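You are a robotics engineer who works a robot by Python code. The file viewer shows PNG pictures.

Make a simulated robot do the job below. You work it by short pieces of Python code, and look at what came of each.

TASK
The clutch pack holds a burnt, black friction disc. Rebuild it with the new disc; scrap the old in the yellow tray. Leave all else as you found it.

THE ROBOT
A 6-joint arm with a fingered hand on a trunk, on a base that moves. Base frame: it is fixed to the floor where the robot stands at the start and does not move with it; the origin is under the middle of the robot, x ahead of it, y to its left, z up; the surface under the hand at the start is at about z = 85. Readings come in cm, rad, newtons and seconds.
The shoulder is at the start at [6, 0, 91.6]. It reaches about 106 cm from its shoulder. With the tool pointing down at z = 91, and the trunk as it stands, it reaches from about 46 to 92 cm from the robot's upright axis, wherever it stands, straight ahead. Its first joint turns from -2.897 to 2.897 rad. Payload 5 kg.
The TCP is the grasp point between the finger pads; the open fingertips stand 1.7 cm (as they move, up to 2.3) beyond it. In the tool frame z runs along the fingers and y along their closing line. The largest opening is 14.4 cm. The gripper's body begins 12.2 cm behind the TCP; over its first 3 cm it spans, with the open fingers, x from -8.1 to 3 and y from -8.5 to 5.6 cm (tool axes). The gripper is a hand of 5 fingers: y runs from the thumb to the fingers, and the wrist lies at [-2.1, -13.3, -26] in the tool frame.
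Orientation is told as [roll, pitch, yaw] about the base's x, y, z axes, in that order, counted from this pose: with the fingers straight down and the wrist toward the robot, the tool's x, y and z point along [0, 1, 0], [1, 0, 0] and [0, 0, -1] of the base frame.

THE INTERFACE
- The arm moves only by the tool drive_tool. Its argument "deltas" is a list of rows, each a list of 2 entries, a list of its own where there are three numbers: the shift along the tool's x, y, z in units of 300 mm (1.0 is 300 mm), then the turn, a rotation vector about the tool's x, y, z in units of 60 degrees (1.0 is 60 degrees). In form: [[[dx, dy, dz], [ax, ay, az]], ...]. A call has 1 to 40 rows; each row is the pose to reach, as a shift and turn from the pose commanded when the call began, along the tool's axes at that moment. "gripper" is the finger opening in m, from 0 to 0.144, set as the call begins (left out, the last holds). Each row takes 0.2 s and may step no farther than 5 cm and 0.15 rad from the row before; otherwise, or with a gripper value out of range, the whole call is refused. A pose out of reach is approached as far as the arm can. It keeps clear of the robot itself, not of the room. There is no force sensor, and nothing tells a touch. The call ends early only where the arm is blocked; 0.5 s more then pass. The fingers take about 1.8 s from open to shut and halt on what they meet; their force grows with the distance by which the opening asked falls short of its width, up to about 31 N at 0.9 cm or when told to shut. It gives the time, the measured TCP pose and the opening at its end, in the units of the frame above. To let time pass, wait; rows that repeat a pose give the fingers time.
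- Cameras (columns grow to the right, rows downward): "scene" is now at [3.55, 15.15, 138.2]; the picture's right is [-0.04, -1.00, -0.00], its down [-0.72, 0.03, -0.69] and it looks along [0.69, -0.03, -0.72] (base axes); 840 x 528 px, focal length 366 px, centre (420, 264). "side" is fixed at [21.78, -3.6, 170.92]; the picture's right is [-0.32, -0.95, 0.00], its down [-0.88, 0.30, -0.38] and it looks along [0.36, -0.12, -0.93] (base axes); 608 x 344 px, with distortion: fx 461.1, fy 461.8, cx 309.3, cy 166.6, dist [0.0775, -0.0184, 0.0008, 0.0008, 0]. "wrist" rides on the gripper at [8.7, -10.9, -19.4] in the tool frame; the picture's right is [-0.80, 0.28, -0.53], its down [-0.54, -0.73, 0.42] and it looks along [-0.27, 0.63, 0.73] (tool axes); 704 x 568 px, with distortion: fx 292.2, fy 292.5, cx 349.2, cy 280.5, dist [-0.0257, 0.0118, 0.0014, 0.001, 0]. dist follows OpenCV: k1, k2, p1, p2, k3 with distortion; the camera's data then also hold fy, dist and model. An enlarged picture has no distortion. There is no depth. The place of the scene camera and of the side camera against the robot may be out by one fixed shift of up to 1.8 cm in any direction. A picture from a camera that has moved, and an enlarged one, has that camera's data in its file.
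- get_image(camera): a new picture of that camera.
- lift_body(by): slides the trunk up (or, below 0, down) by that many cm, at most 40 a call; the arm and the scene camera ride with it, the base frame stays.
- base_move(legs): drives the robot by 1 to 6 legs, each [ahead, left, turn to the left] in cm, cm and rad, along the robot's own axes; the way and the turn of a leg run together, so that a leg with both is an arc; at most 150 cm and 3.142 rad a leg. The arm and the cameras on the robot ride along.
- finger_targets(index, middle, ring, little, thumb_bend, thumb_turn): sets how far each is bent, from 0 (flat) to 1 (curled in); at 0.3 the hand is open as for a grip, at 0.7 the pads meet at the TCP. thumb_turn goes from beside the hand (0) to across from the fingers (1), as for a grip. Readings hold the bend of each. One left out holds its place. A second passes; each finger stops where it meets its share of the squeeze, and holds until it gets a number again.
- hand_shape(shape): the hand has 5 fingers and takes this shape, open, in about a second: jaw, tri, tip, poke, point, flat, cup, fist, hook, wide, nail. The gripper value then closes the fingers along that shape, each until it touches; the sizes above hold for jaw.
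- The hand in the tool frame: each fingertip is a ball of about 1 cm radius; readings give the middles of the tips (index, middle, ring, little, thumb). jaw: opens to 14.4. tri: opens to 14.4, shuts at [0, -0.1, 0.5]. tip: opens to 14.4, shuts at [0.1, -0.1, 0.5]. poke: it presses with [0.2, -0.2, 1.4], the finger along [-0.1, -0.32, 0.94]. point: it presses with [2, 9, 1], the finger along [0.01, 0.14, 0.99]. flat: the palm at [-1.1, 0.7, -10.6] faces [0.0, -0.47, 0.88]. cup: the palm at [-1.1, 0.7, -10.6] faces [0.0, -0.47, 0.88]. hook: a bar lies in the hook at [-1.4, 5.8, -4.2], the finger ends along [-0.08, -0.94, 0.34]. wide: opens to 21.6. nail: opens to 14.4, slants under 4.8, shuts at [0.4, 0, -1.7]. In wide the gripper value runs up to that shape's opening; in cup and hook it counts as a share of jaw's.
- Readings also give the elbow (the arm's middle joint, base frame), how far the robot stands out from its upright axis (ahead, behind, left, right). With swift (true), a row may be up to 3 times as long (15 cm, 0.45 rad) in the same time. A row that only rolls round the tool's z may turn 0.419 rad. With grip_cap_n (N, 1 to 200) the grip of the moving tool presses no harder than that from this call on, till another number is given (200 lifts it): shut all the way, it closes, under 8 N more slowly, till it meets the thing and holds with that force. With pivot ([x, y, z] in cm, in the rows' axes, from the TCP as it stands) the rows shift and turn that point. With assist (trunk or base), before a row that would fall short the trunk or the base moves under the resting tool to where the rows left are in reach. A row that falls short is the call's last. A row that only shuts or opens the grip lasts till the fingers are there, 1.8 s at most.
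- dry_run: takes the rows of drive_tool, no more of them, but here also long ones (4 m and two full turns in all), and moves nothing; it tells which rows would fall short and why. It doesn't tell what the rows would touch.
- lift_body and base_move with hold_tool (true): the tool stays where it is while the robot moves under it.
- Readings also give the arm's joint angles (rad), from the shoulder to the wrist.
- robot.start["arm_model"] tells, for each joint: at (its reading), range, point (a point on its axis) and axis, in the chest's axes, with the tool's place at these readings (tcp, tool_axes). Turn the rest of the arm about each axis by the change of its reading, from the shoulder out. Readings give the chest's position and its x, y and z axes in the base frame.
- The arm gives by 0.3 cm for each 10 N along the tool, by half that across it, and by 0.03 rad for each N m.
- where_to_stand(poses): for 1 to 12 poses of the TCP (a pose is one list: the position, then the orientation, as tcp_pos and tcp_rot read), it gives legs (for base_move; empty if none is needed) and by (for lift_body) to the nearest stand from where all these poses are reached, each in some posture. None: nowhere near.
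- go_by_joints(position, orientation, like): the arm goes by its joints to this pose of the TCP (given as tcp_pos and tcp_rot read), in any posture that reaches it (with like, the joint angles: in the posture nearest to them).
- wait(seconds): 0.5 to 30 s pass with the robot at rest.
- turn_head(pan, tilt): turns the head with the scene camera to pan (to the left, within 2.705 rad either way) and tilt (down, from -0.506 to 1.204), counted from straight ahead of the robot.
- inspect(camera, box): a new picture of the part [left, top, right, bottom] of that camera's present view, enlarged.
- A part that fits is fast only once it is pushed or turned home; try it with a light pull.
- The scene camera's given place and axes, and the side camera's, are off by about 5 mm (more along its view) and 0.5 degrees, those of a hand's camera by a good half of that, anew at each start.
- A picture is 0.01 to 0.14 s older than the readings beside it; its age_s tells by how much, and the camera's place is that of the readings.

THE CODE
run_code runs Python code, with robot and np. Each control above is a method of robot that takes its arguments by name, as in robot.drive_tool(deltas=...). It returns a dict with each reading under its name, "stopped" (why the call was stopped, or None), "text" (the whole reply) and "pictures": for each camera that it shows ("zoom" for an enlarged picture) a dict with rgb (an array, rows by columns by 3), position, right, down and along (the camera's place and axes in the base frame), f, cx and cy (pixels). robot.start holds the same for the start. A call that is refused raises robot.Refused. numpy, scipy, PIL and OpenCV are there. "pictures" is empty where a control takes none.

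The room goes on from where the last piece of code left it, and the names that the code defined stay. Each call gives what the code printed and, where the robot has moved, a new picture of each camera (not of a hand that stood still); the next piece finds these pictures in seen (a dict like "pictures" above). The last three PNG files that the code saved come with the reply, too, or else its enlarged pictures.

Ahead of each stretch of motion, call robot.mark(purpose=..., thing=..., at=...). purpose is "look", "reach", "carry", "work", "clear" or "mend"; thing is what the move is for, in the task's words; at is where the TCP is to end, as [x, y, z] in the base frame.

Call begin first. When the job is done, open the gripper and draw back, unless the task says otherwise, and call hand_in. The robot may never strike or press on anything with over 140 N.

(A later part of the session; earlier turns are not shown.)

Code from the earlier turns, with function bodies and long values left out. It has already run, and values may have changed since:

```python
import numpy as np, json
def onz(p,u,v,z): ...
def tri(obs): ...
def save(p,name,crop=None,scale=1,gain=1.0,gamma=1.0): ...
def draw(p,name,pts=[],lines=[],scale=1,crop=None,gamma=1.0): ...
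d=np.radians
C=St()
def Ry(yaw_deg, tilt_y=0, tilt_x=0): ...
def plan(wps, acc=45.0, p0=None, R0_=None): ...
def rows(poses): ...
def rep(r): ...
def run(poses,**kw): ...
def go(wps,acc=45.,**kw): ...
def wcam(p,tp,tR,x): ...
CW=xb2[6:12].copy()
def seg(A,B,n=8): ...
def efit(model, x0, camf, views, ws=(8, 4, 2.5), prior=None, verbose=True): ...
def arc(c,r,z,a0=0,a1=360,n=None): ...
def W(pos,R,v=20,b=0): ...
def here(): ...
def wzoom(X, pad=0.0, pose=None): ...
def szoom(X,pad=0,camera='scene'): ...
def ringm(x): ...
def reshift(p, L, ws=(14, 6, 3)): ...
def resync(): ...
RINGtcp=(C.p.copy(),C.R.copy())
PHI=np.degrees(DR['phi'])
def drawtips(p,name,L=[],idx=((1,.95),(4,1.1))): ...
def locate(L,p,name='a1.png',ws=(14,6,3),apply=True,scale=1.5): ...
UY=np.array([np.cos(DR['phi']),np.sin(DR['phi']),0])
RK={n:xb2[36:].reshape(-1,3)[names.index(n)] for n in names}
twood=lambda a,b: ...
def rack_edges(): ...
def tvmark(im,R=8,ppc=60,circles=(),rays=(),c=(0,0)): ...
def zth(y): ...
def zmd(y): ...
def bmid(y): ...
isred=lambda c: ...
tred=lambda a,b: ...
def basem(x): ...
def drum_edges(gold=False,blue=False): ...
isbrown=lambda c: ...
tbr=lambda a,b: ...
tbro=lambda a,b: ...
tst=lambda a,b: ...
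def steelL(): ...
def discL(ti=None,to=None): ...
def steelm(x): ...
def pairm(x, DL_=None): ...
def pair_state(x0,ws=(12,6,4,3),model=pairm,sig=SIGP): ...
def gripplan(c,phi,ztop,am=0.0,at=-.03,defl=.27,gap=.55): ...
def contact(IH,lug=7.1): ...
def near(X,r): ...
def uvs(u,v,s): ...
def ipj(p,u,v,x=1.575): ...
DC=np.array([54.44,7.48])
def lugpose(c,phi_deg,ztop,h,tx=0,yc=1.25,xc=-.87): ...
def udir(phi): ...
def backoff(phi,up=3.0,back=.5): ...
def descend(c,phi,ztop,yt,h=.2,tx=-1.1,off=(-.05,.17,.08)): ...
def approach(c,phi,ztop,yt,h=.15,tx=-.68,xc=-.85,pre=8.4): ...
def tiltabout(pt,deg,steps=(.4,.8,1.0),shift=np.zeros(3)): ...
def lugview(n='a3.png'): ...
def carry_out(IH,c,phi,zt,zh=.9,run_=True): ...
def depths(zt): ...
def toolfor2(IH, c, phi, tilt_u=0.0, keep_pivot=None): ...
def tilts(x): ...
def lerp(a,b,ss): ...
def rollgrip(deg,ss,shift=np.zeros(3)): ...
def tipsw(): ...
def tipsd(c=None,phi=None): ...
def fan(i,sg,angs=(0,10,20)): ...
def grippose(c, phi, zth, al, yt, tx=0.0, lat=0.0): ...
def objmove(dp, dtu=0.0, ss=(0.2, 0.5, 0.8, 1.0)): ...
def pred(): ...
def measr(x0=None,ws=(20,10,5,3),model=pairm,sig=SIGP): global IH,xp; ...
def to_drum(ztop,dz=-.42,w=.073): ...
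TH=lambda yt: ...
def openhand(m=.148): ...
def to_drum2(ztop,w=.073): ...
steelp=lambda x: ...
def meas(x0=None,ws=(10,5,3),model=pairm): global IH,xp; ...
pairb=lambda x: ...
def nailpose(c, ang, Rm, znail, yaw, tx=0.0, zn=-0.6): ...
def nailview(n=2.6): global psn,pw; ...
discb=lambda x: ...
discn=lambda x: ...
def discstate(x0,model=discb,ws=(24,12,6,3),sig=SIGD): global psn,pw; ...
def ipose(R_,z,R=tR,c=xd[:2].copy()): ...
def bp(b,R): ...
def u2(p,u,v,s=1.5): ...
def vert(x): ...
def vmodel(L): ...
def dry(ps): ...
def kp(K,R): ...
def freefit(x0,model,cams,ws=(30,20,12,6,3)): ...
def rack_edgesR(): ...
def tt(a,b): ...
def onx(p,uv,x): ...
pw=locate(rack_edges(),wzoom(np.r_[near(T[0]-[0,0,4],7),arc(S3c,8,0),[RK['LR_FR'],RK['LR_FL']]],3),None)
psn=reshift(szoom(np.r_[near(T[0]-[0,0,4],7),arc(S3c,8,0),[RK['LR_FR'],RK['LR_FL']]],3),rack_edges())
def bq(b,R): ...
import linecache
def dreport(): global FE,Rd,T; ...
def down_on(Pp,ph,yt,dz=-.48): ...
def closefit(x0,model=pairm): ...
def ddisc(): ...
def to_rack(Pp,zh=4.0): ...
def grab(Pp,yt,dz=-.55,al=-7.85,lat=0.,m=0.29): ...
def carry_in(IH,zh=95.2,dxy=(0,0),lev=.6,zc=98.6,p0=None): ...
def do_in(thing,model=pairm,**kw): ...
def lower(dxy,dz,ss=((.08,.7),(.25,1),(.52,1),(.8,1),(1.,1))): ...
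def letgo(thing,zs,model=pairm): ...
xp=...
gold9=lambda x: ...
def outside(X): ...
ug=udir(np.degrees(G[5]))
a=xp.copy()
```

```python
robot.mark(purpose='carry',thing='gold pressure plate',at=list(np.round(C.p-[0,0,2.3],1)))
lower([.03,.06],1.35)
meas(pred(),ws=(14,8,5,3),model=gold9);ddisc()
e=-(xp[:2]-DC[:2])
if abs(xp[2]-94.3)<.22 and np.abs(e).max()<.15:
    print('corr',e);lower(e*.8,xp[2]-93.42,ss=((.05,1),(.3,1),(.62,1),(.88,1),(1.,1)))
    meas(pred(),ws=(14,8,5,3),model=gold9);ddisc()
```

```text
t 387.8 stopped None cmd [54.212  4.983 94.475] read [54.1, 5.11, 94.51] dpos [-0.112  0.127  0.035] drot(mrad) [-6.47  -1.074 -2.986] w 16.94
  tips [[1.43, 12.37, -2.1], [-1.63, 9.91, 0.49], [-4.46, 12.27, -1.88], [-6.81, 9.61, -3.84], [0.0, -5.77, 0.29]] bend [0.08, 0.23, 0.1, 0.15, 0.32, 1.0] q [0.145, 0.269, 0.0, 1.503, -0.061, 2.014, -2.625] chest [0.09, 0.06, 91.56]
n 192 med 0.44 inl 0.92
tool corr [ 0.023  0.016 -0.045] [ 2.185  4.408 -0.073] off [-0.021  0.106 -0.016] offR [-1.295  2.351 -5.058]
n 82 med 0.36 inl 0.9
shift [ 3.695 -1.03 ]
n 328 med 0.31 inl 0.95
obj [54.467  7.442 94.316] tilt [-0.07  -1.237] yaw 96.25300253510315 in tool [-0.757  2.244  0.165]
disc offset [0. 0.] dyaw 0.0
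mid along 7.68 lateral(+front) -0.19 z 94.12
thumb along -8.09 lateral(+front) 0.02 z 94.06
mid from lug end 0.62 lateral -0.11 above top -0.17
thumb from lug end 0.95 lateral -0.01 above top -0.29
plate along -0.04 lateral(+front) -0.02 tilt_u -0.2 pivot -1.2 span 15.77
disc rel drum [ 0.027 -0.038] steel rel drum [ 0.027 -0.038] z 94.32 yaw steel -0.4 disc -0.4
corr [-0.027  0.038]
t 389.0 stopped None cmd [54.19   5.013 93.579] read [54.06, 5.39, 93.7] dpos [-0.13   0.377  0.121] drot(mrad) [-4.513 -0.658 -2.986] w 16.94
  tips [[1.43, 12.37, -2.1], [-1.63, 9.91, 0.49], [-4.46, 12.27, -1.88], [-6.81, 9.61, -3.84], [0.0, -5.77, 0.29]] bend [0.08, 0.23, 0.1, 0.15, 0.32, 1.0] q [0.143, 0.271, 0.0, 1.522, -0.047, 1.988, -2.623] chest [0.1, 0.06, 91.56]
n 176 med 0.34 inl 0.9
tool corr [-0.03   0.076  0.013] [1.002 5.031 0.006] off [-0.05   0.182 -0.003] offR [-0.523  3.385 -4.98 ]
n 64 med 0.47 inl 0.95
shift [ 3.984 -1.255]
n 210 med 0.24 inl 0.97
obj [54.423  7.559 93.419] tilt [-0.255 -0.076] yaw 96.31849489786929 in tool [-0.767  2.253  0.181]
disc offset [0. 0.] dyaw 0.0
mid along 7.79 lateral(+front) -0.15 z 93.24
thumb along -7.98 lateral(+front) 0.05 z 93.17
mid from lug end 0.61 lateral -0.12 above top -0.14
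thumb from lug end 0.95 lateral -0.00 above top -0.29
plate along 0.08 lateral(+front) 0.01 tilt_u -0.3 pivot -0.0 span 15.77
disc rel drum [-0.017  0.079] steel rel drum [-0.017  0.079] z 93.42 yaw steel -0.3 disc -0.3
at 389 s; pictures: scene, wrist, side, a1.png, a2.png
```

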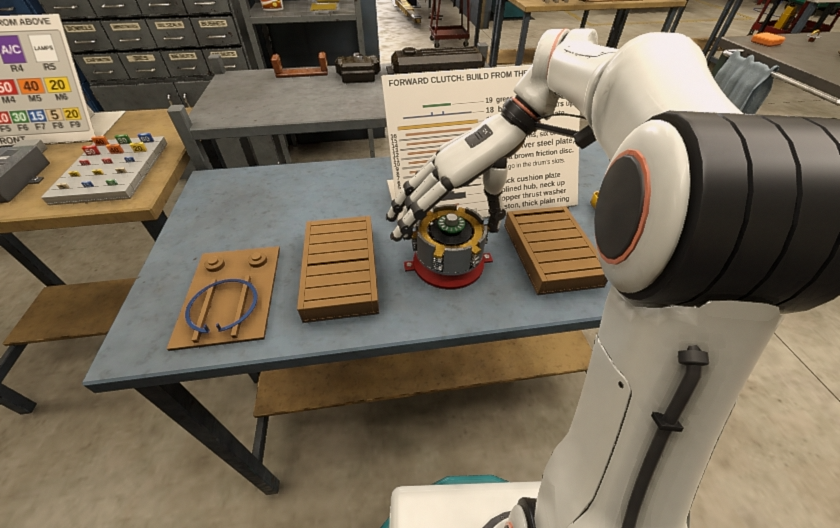

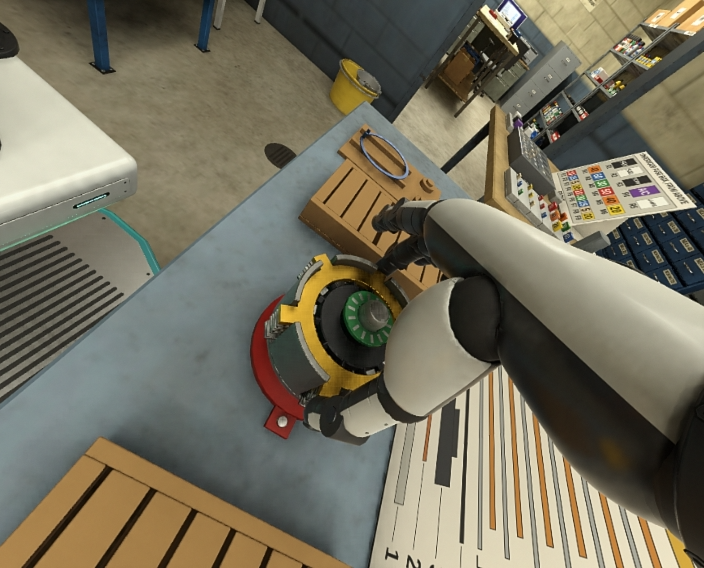

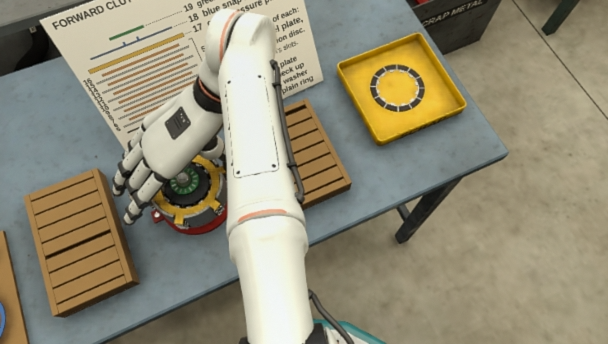

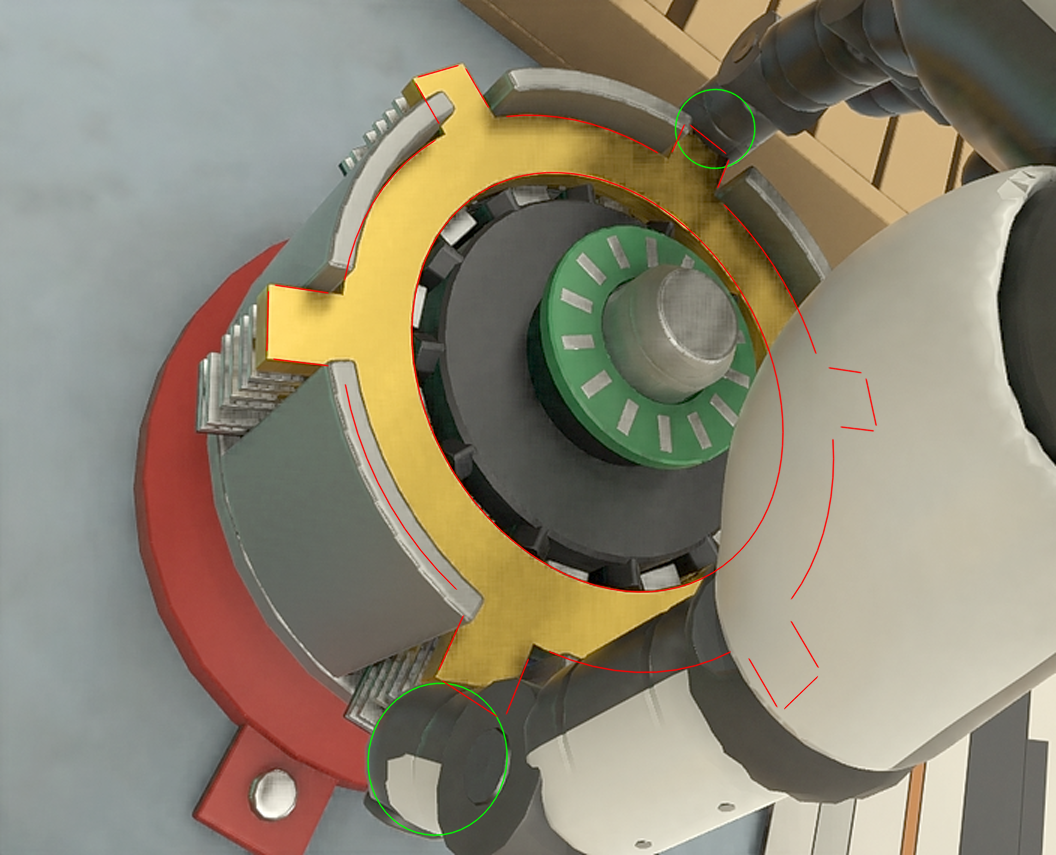

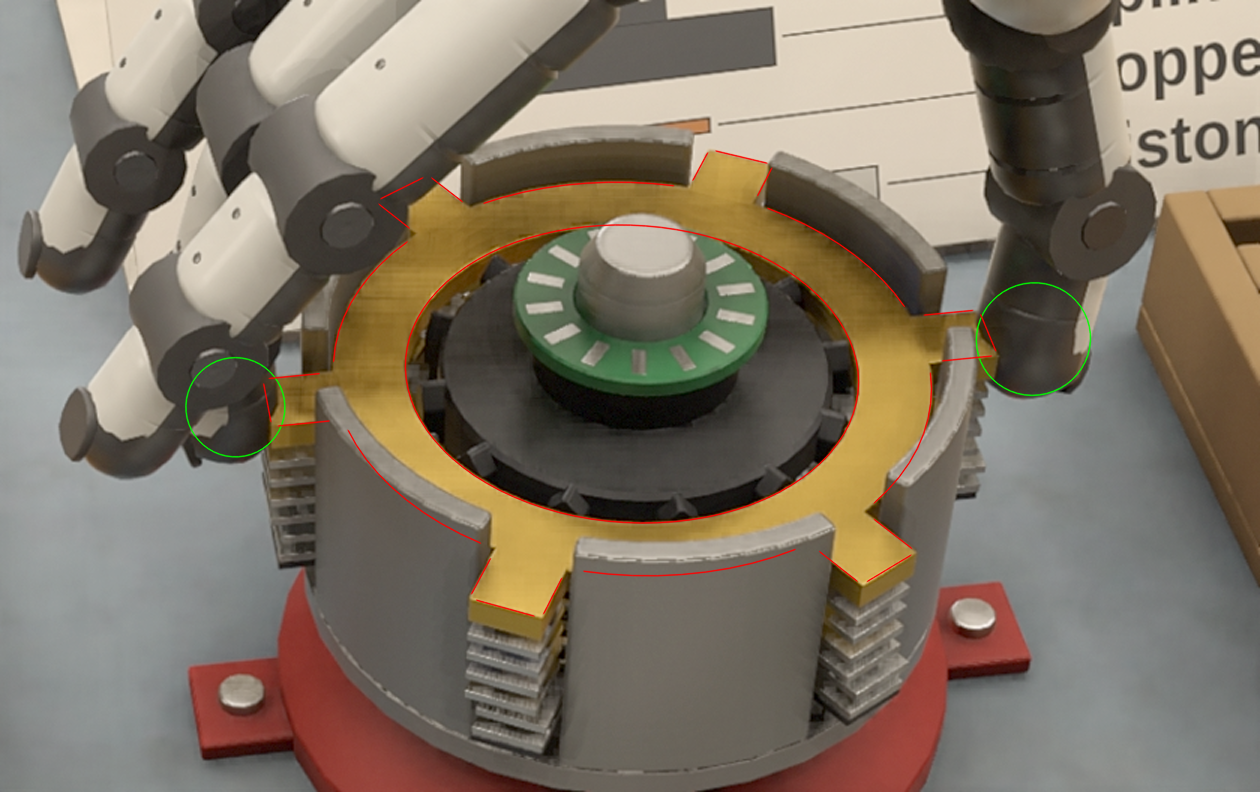

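```python
letgo('gold pressure plate',93.4,model=gold9) if False else None
robot.mark(purpose='clear',thing='gold pressure plate',at=list(np.round(np.r_[C.p[:2],98.7],1)))
rep(robot.finger_targets(middle=0.16))
go([(C.p-UY*.6+[0,0,.15],C.R,6,.3),(np.r_[(C.p-UY*.6)[:2],96.6],C.R,16,1.5),(np.r_[C.p[0]-.5,C.p[1]+2.5,99.6],C.R,16,0)],acc=45)
C.off=np.array([.02,.1,.1])
meas(np.r_[DC[0],DC[1],93.4,0,0,d(PHI),0,0,0],ws=(12,6,4,3),model=gold9);ddisc()
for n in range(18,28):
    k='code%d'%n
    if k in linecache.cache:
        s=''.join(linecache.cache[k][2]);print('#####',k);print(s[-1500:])
for l in C.log[:14]:
    r=l[2];print(r['t'],l[0],r['tcp_pos'],r['tcp_rot'],r['width'],r['fingertips'][0],r['fingertips'][4])
```

```text
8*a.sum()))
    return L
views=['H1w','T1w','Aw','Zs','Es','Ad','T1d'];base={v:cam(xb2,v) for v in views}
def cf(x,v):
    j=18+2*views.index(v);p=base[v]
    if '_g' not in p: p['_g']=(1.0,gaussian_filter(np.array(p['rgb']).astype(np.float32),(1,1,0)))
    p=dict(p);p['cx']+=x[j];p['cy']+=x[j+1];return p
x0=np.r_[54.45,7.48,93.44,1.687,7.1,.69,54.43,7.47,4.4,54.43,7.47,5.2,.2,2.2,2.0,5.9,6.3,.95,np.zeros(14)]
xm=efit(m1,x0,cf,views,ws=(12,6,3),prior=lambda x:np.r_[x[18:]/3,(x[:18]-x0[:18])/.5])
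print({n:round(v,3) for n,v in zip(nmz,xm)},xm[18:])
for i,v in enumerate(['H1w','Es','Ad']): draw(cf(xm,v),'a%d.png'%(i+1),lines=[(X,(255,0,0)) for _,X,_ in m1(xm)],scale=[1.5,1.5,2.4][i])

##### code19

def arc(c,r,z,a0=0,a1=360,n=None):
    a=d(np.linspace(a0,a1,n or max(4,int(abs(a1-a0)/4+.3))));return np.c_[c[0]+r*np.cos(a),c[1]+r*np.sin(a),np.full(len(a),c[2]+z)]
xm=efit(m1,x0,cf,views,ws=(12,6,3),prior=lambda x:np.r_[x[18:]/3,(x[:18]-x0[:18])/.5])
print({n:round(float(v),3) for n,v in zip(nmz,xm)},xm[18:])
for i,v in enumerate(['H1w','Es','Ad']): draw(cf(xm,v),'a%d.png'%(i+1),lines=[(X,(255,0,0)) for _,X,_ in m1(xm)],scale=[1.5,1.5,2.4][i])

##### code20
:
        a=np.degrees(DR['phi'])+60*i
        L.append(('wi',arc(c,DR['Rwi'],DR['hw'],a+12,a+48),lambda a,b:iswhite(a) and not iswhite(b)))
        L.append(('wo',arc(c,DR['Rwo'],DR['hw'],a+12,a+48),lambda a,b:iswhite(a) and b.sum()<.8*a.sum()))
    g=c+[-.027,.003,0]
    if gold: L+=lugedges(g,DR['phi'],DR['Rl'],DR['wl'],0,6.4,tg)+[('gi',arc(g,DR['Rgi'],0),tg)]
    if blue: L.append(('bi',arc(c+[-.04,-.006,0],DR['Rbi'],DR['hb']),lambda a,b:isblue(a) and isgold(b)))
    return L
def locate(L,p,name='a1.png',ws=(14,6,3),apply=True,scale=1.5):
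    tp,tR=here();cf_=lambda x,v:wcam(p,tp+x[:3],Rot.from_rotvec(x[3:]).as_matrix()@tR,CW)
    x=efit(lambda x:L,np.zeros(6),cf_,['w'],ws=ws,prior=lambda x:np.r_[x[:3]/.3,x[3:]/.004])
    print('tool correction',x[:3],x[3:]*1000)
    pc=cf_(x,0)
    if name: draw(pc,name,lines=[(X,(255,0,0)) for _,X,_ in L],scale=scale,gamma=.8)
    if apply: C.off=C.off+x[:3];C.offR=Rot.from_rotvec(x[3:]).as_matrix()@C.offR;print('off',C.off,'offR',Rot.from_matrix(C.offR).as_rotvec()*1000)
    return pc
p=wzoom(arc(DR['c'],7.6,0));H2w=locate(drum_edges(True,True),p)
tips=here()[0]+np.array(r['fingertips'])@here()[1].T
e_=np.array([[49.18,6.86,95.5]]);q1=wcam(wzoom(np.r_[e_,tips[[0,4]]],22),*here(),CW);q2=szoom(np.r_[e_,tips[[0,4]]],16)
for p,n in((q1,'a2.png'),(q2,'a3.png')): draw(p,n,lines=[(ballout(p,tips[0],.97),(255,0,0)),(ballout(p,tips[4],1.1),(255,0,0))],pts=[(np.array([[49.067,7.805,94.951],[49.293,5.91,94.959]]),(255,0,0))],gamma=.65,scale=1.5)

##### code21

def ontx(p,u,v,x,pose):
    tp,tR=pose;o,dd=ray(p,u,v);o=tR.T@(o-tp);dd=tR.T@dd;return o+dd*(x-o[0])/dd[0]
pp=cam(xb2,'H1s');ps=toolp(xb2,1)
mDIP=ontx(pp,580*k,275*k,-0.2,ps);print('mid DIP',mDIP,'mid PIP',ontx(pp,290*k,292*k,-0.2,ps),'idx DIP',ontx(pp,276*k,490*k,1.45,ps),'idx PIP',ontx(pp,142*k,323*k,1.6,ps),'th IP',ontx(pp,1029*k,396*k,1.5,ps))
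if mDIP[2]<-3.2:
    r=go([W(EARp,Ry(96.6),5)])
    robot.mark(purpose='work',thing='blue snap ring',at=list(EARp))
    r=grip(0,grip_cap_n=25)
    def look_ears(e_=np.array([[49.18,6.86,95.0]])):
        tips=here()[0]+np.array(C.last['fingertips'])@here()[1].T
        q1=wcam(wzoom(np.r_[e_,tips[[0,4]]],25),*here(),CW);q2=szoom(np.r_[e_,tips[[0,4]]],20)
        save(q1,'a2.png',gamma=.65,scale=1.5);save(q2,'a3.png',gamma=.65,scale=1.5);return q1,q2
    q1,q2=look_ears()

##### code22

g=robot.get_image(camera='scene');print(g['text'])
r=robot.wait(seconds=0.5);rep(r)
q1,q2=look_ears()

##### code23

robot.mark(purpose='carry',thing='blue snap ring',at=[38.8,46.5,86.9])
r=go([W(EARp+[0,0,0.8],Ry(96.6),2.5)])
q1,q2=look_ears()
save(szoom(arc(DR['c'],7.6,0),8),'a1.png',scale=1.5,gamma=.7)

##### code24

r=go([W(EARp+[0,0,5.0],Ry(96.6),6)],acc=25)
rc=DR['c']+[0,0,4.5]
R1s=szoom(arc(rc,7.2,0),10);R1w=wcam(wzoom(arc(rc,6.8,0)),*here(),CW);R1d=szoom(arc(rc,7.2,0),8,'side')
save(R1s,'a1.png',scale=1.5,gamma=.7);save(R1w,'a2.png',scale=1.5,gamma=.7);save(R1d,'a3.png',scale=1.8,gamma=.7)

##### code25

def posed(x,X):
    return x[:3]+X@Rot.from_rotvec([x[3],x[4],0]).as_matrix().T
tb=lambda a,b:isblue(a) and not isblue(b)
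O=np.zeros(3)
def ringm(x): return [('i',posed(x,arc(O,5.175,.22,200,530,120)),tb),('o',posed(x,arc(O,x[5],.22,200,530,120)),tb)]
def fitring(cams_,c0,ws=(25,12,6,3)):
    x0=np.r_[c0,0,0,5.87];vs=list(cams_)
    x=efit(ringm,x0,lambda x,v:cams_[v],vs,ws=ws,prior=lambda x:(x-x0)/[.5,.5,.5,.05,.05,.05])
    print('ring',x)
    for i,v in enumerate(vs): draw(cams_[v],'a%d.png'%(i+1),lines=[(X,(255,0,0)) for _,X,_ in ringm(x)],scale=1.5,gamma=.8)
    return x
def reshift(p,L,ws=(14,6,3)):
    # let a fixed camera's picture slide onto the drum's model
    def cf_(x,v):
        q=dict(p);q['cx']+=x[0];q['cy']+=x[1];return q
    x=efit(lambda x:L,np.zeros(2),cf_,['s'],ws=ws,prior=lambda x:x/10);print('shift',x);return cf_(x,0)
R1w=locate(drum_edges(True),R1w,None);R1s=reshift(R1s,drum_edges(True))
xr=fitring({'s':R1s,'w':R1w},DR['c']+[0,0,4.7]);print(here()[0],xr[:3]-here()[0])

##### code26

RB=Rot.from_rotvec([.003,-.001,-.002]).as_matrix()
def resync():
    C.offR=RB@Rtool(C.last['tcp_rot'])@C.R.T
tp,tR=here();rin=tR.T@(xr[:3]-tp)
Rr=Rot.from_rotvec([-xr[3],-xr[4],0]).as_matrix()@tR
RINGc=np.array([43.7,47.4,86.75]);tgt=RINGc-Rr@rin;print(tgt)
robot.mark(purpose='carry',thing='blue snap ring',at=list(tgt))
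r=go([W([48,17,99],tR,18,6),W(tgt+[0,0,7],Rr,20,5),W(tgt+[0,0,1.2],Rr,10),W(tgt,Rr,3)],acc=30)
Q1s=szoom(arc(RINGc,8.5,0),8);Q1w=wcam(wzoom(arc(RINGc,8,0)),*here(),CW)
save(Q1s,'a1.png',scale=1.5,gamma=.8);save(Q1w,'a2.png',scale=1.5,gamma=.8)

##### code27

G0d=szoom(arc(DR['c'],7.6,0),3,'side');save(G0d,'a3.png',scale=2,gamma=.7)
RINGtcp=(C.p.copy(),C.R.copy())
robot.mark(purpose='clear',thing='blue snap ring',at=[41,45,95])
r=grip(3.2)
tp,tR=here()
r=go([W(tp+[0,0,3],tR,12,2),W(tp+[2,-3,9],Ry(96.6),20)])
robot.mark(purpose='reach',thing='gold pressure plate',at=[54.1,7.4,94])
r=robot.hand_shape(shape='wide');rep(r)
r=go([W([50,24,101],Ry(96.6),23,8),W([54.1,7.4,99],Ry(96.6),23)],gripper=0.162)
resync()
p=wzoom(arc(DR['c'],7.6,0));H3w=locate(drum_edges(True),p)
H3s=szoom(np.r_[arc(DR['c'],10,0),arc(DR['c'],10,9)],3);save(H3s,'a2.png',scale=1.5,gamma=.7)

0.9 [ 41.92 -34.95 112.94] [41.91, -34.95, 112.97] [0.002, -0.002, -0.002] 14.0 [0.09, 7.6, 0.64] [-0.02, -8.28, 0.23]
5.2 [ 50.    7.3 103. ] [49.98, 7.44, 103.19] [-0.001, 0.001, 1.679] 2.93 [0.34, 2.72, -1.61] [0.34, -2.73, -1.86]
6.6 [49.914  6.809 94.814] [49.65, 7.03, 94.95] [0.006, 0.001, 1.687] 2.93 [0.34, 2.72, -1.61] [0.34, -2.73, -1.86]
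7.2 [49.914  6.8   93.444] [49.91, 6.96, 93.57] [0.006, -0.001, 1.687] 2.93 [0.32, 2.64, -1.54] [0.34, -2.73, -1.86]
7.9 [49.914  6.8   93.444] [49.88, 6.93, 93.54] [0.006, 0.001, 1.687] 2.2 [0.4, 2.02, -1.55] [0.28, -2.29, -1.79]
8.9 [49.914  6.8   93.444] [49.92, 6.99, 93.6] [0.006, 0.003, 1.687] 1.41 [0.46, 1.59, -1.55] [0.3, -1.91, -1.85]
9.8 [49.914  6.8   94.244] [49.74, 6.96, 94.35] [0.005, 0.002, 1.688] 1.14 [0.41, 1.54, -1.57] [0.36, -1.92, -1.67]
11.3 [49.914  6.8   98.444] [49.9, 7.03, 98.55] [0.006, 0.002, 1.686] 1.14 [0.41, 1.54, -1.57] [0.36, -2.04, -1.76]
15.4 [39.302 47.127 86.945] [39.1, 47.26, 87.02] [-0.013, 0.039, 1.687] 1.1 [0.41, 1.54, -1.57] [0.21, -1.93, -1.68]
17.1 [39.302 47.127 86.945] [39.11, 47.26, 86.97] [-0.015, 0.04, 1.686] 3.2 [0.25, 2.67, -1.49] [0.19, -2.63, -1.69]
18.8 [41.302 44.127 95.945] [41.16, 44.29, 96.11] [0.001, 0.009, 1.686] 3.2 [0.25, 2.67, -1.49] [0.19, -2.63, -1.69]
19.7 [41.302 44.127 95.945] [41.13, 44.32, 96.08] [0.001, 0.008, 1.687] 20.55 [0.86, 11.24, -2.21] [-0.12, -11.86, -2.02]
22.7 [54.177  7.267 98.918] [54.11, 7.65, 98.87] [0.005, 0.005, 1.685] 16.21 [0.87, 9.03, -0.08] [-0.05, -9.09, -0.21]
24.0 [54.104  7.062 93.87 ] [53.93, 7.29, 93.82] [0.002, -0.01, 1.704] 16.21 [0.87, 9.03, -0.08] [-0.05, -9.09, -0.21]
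at 392 s; pictures: scene, wrist, side, a1.png, a2.png
```

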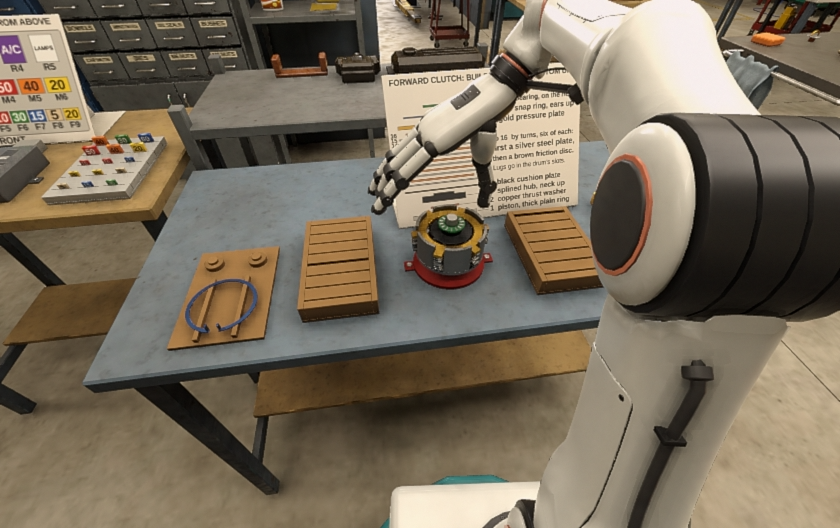

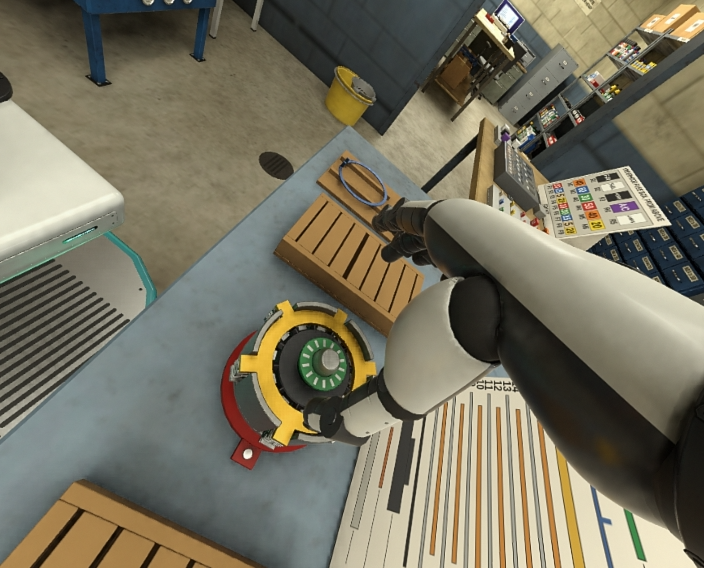

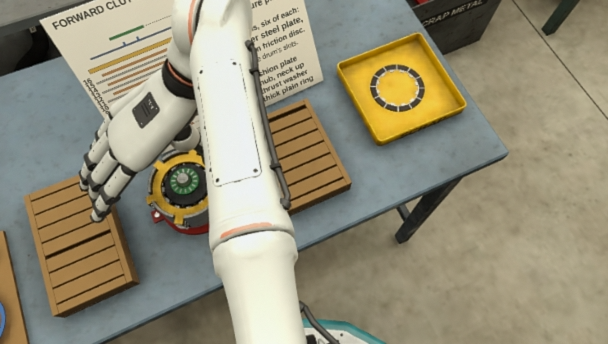

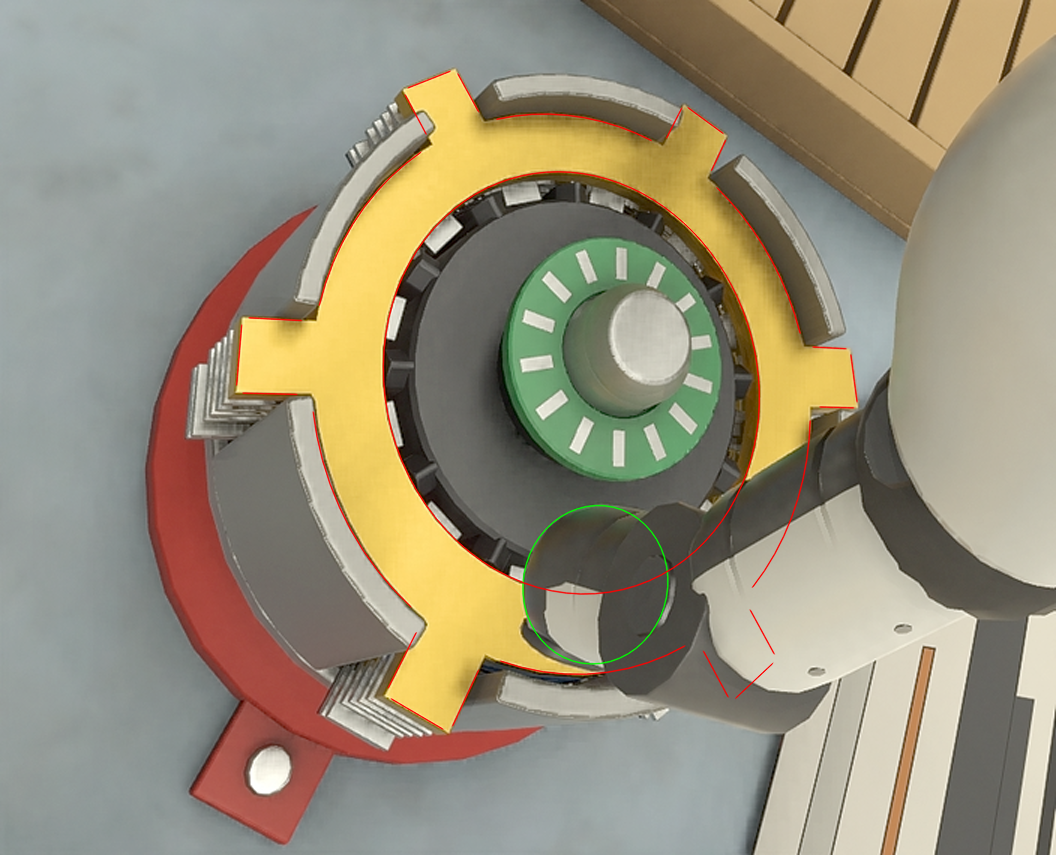

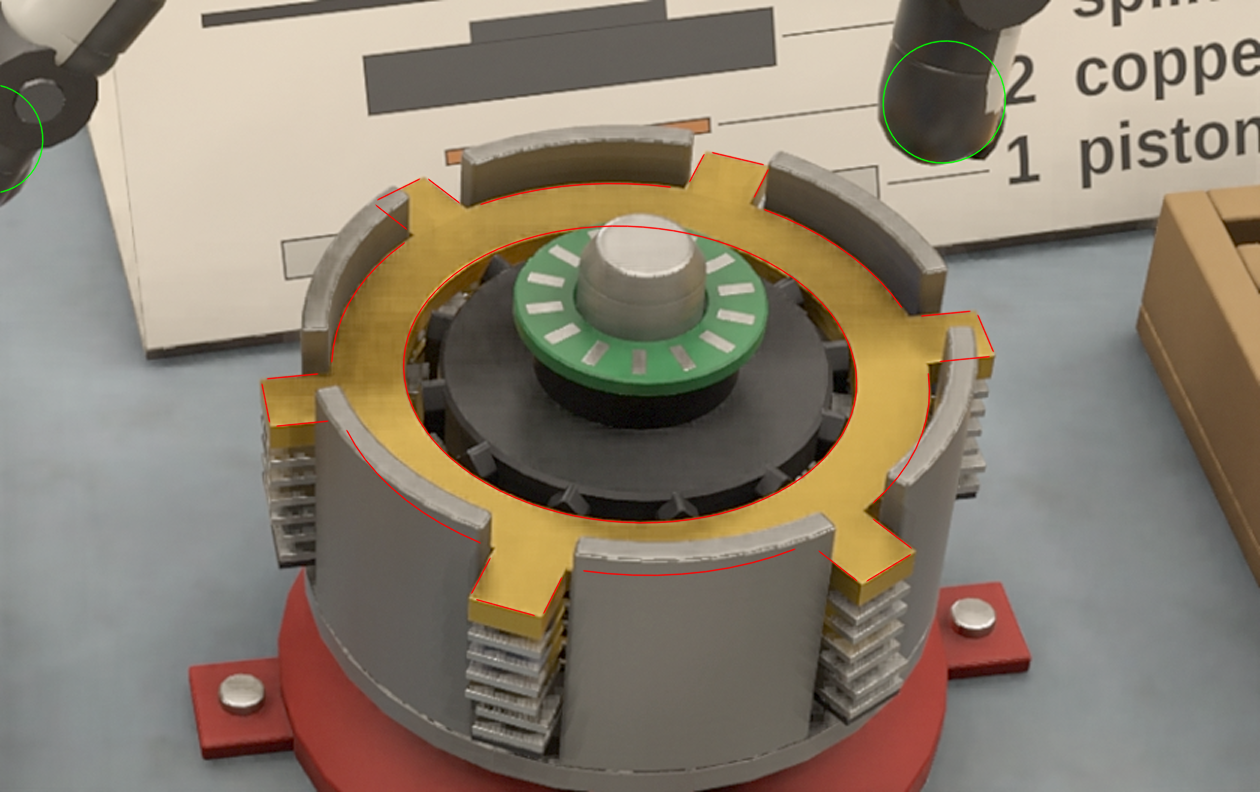

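```python
print('gold',xp[:3],np.degrees(xp[3:6]))
RC=np.array([43.7,47.4,86.72])
def board_edges():
    FL,FR,BL=[RK['BD_'+n] for n in('FL','FR','BL')]
    return [('e',seg(A+(B-A)*.03,A+(B-A)*.97,40),twood) for A,B in((FL,FR),(FL,BL))]
rs=szoom(np.r_[arc(RC,9,0),arc(RC,7,2),[RK['BD_FL'],RK['BD_FR'],RK['LR_FL'],RK['LR_BL']]],3)
rs=reshift(rs,board_edges()+rack_edges())
rw=wcam(wzoom(arc(RC,9,0),3),*here(),CW)
x0=np.r_[RC,0,0,5.83]
xr=efit(ringm,x0,lambda x,v:rs,['s'],ws=(20,10,5,3),prior=lambda x:(x-x0)/[.5,.5,.02,.003,.003,.02]);print(xr)
draw(rs,'a1.png',lines=[(X,(255,0,0)) for _,X,_ in ringm(xr)+board_edges()+rack_edges()],scale=1.5,gamma=.8)
draw(rw,'a2.png',lines=[(X,(255,0,0)) for _,X,_ in ringm(xr)],scale=1.5,gamma=.8)
re_=szoom(near(np.array([38.3,46.8,87.5]),2.5));save(re_,'a3.png',scale=1.5,gamma=.8)
```

```text
gold [54.423  7.576 93.409] [ 0.037  0.144 96.614]
n 156 med 0.27 inl 0.97
shift [-0.349 -0.144]
n 244 med 0.27 inl 0.83
[43.58  47.445 86.92  -0.     0.006  5.802]
at 392 s; pictures: a1.png, a2.png, a3.png
```

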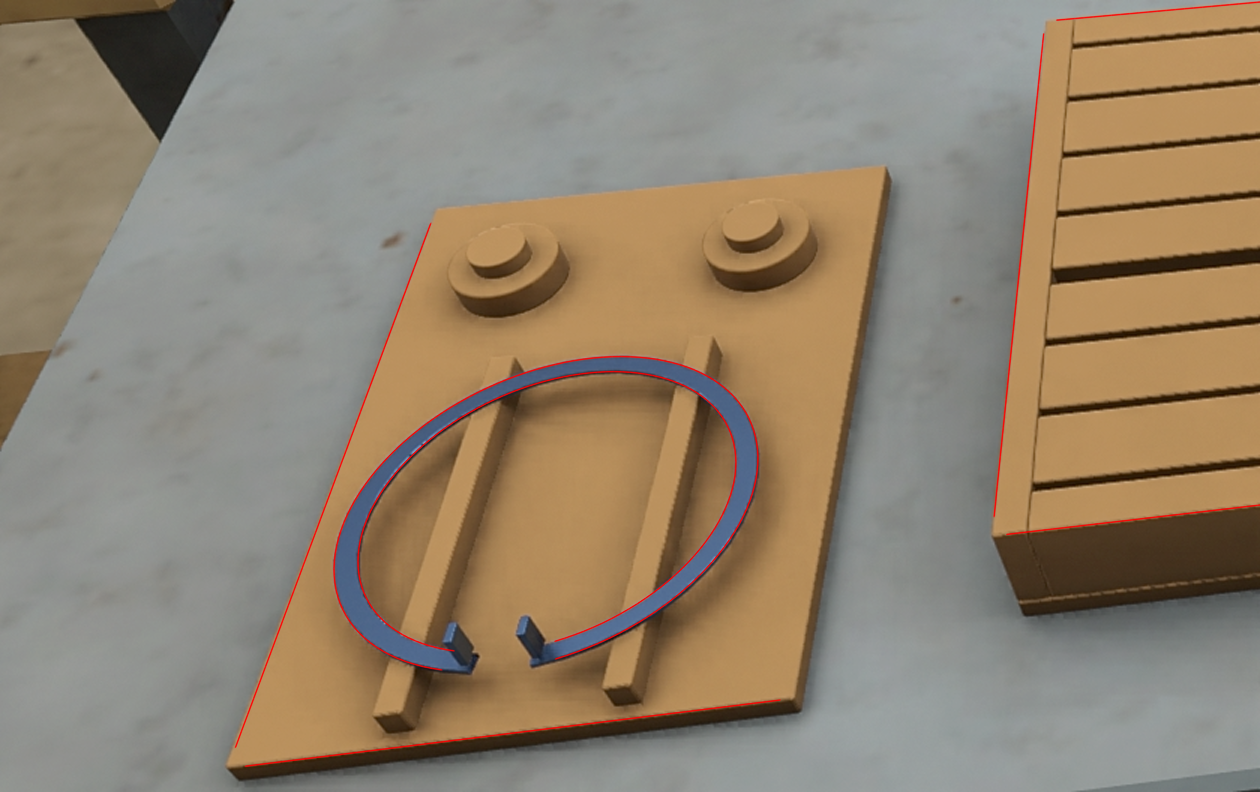

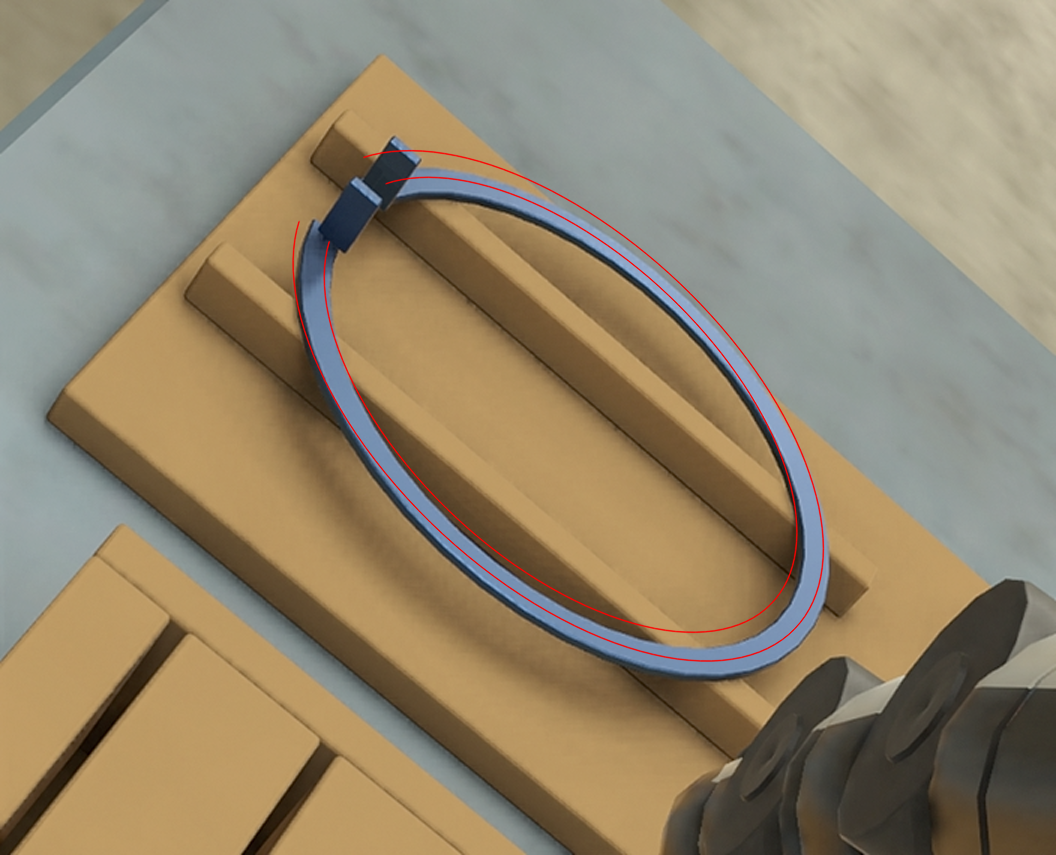

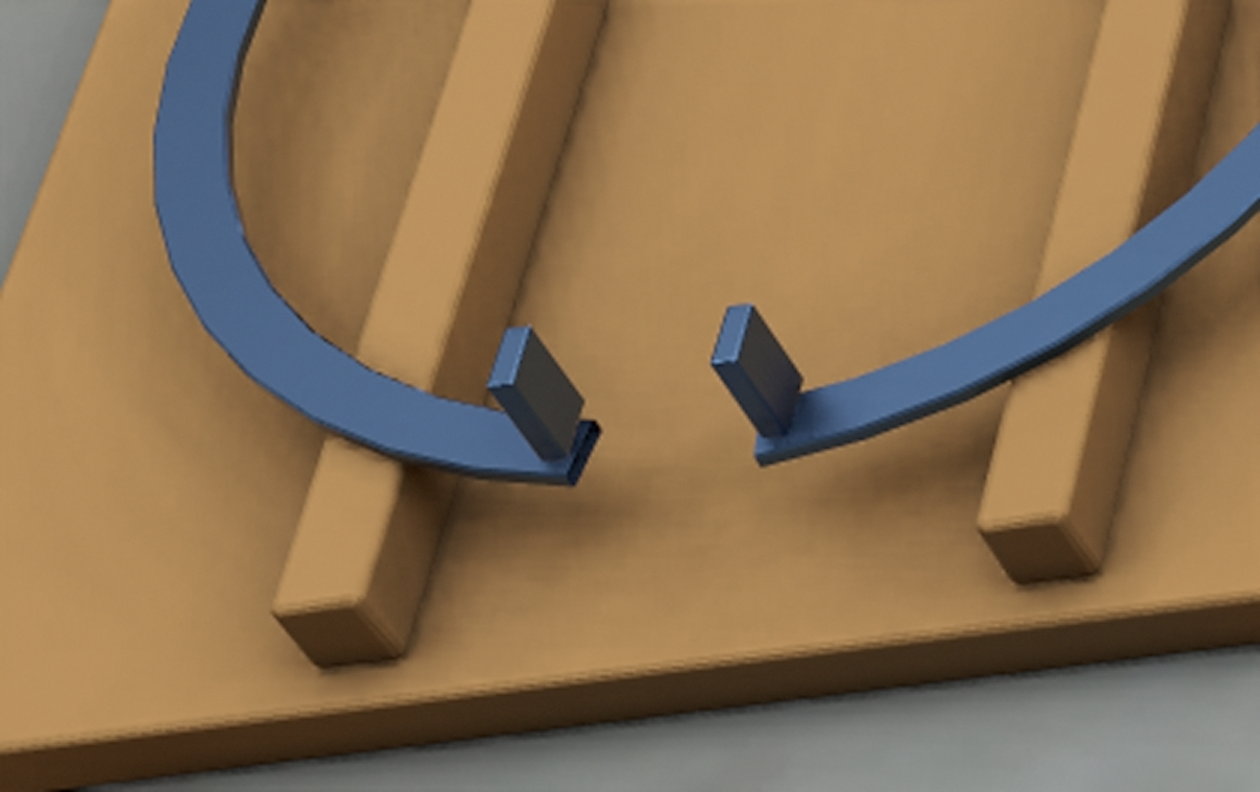

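```python
eL,r1=tri([(re_,*u2(re_,510,357)),(rw,*u2(rw,405,151))]);eR,r2=tri([(re_,*u2(re_,734,336)),(rw,*u2(rw,366,193))]);print(eL,r1,eR,r2)
print(onz(re_,*u2(re_,510,357),88.23),onz(re_,*u2(re_,734,336),88.23))
xr=efit(ringm,x0,lambda x,v:{'s':rs,'w':rw}[v],['s','w'],ws=(20,10,5,3),prior=lambda x:(x-x0)/[.5,.5,.2,.003,.003,.02]);print(xr)
em=(eL+eR)/2;print(em,np.degrees(np.arctan2(*(eL-eR)[1::-1])),np.degrees(np.arctan2(*(em-xr[:3])[1::-1])),np.linalg.norm((em-xr[:3])[:2]))
print(RINGtcp)
```

```text
[38.483 48.097 88.043] [0.01, 0.01] [38.672 46.202 88.023] [0.02, 0.02]
[38.338 47.957 88.23 ] [38.503 46.048 88.23 ]
n 466 med 0.41 inl 0.84
[43.809 47.626 86.658  0.003  0.003  5.816]
[38.577 47.15  88.033] 95.67577491126666 -174.7953950992616 5.253143128682554
(array([39.302, 47.127, 86.945]), array([[-0.993, -0.114,  0.02 ],
       [-0.115,  0.993, -0.038],
       [-0.015, -0.04 , -0.999]]))
at 392 s; pictures: none, as the robot has not moved
```

```python
Rn=Ry(95.8);em=np.array([38.48,47.07,88.18])
def earpose(em,R): return em+R@np.array([-0.715,0.0,1.415])
print(Ry(96.6).T@(np.array([49.89,6.94,93.54])-np.array([49.18,6.857,94.955])))
tE=earpose(em,Rn)
robot.mark(purpose='reach',thing='blue snap ring',at=list(np.round(tE,1)))
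rep(robot.hand_shape(shape='nail'))
C.off=np.array([-.1,.15,.0]);C.offR=np.eye(3)
ps=plan([W(tE+[1.2,-4,8],Rn,24,5),W(tE+[0,0,1.5],Rn,12)],acc=35);print(len(ps),robot.dry_run(deltas=rows(ps))['text'][:30])
run(ps,gripper=.032)
resync()
def ringstate(x0,L,extra=[],sig=[.5,.5,.3,.03,.03,.02],ws=(20,10,5,3)):
    global pw,psn
    pw=locate(L,wzoom(np.r_[arc(x0[:3],7.5,0),arc(x0[:3],6,2)],3),None)
    psn=reshift(szoom(np.r_[arc(x0[:3],9,-1),arc(x0[:3],7,3)],3),extra or L)
    cs={'w':pw,'s':psn};x=efit(ringm,x0,lambda x,v:cs[v],['w','s'],ws=ws,prior=lambda x:(x-x0)/np.array(sig))
    tp,tR=here();print('ring',x[:3],np.degrees(x[3:5]),x[5],'in tool',tR.T@(x[:3]-tp))
    drawtips(pw,'a1.png',ringm(x),idx=((0,.95),(4,1.1)));drawtips(psn,'a2.png',ringm(x),idx=((0,.95),(4,1.1)));return x
T=tipsw()
q1=wcam(wzoom(np.r_[near(em,1.6),T[[0,4]]],15),*here(),CW);q2=szoom(np.r_[near(em,1.6),T[[0,4]]],12)
drawtips(q1,'a1.png',[],idx=((0,.95),(4,1.1)));drawtips(q2,'a2.png',[],idx=((0,.95),(4,1.1)))
```

```text
[-0.715  0.001  1.415]
t 392.4 stopped None cmd [53.69   7.513 99.6  ] read [53.69, 7.75, 99.66] dpos [-0.     0.237  0.06 ] drot(mrad) [-2.913 -3.382 -4.042] w 14.15
  tips [[0.1, 8.19, 0.46], [-1.35, -0.46, -6.14], [-3.62, -1.0, -7.38], [-5.22, -1.19, -8.04], [0.13, -8.18, 0.31]] bend [0.3, 0.9, 0.93, 0.93, 0.32, 0.97] q [0.098, 0.239, 0.0, 1.417, -0.096, 2.112, -2.574] chest [0.08, 0.06, 91.57]
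14 every row is in reach
fingerti
t 396.2 stopped None cmd [39.291 46.992 88.265] read [39.17, 47.11, 88.26] dpos [-0.121  0.118 -0.005] drot(mrad) [-6.07   0.398 -3.028] w 2.91
  tips [[0.33, 2.78, -1.55], [-1.28, -0.63, -6.71], [-3.48, -0.98, -7.9], [-5.08, -1.04, -8.86], [0.25, -2.69, -1.77]] bend [0.71, 0.93, 0.95, 0.96, 0.48, 1.0] q [-0.747, 0.18, 0.0, 1.763, 0.38, 1.042, -1.545] chest [0.04, 0.19, 91.51]
at 396 s; pictures: scene, wrist, side, a1.png, a2.png
```

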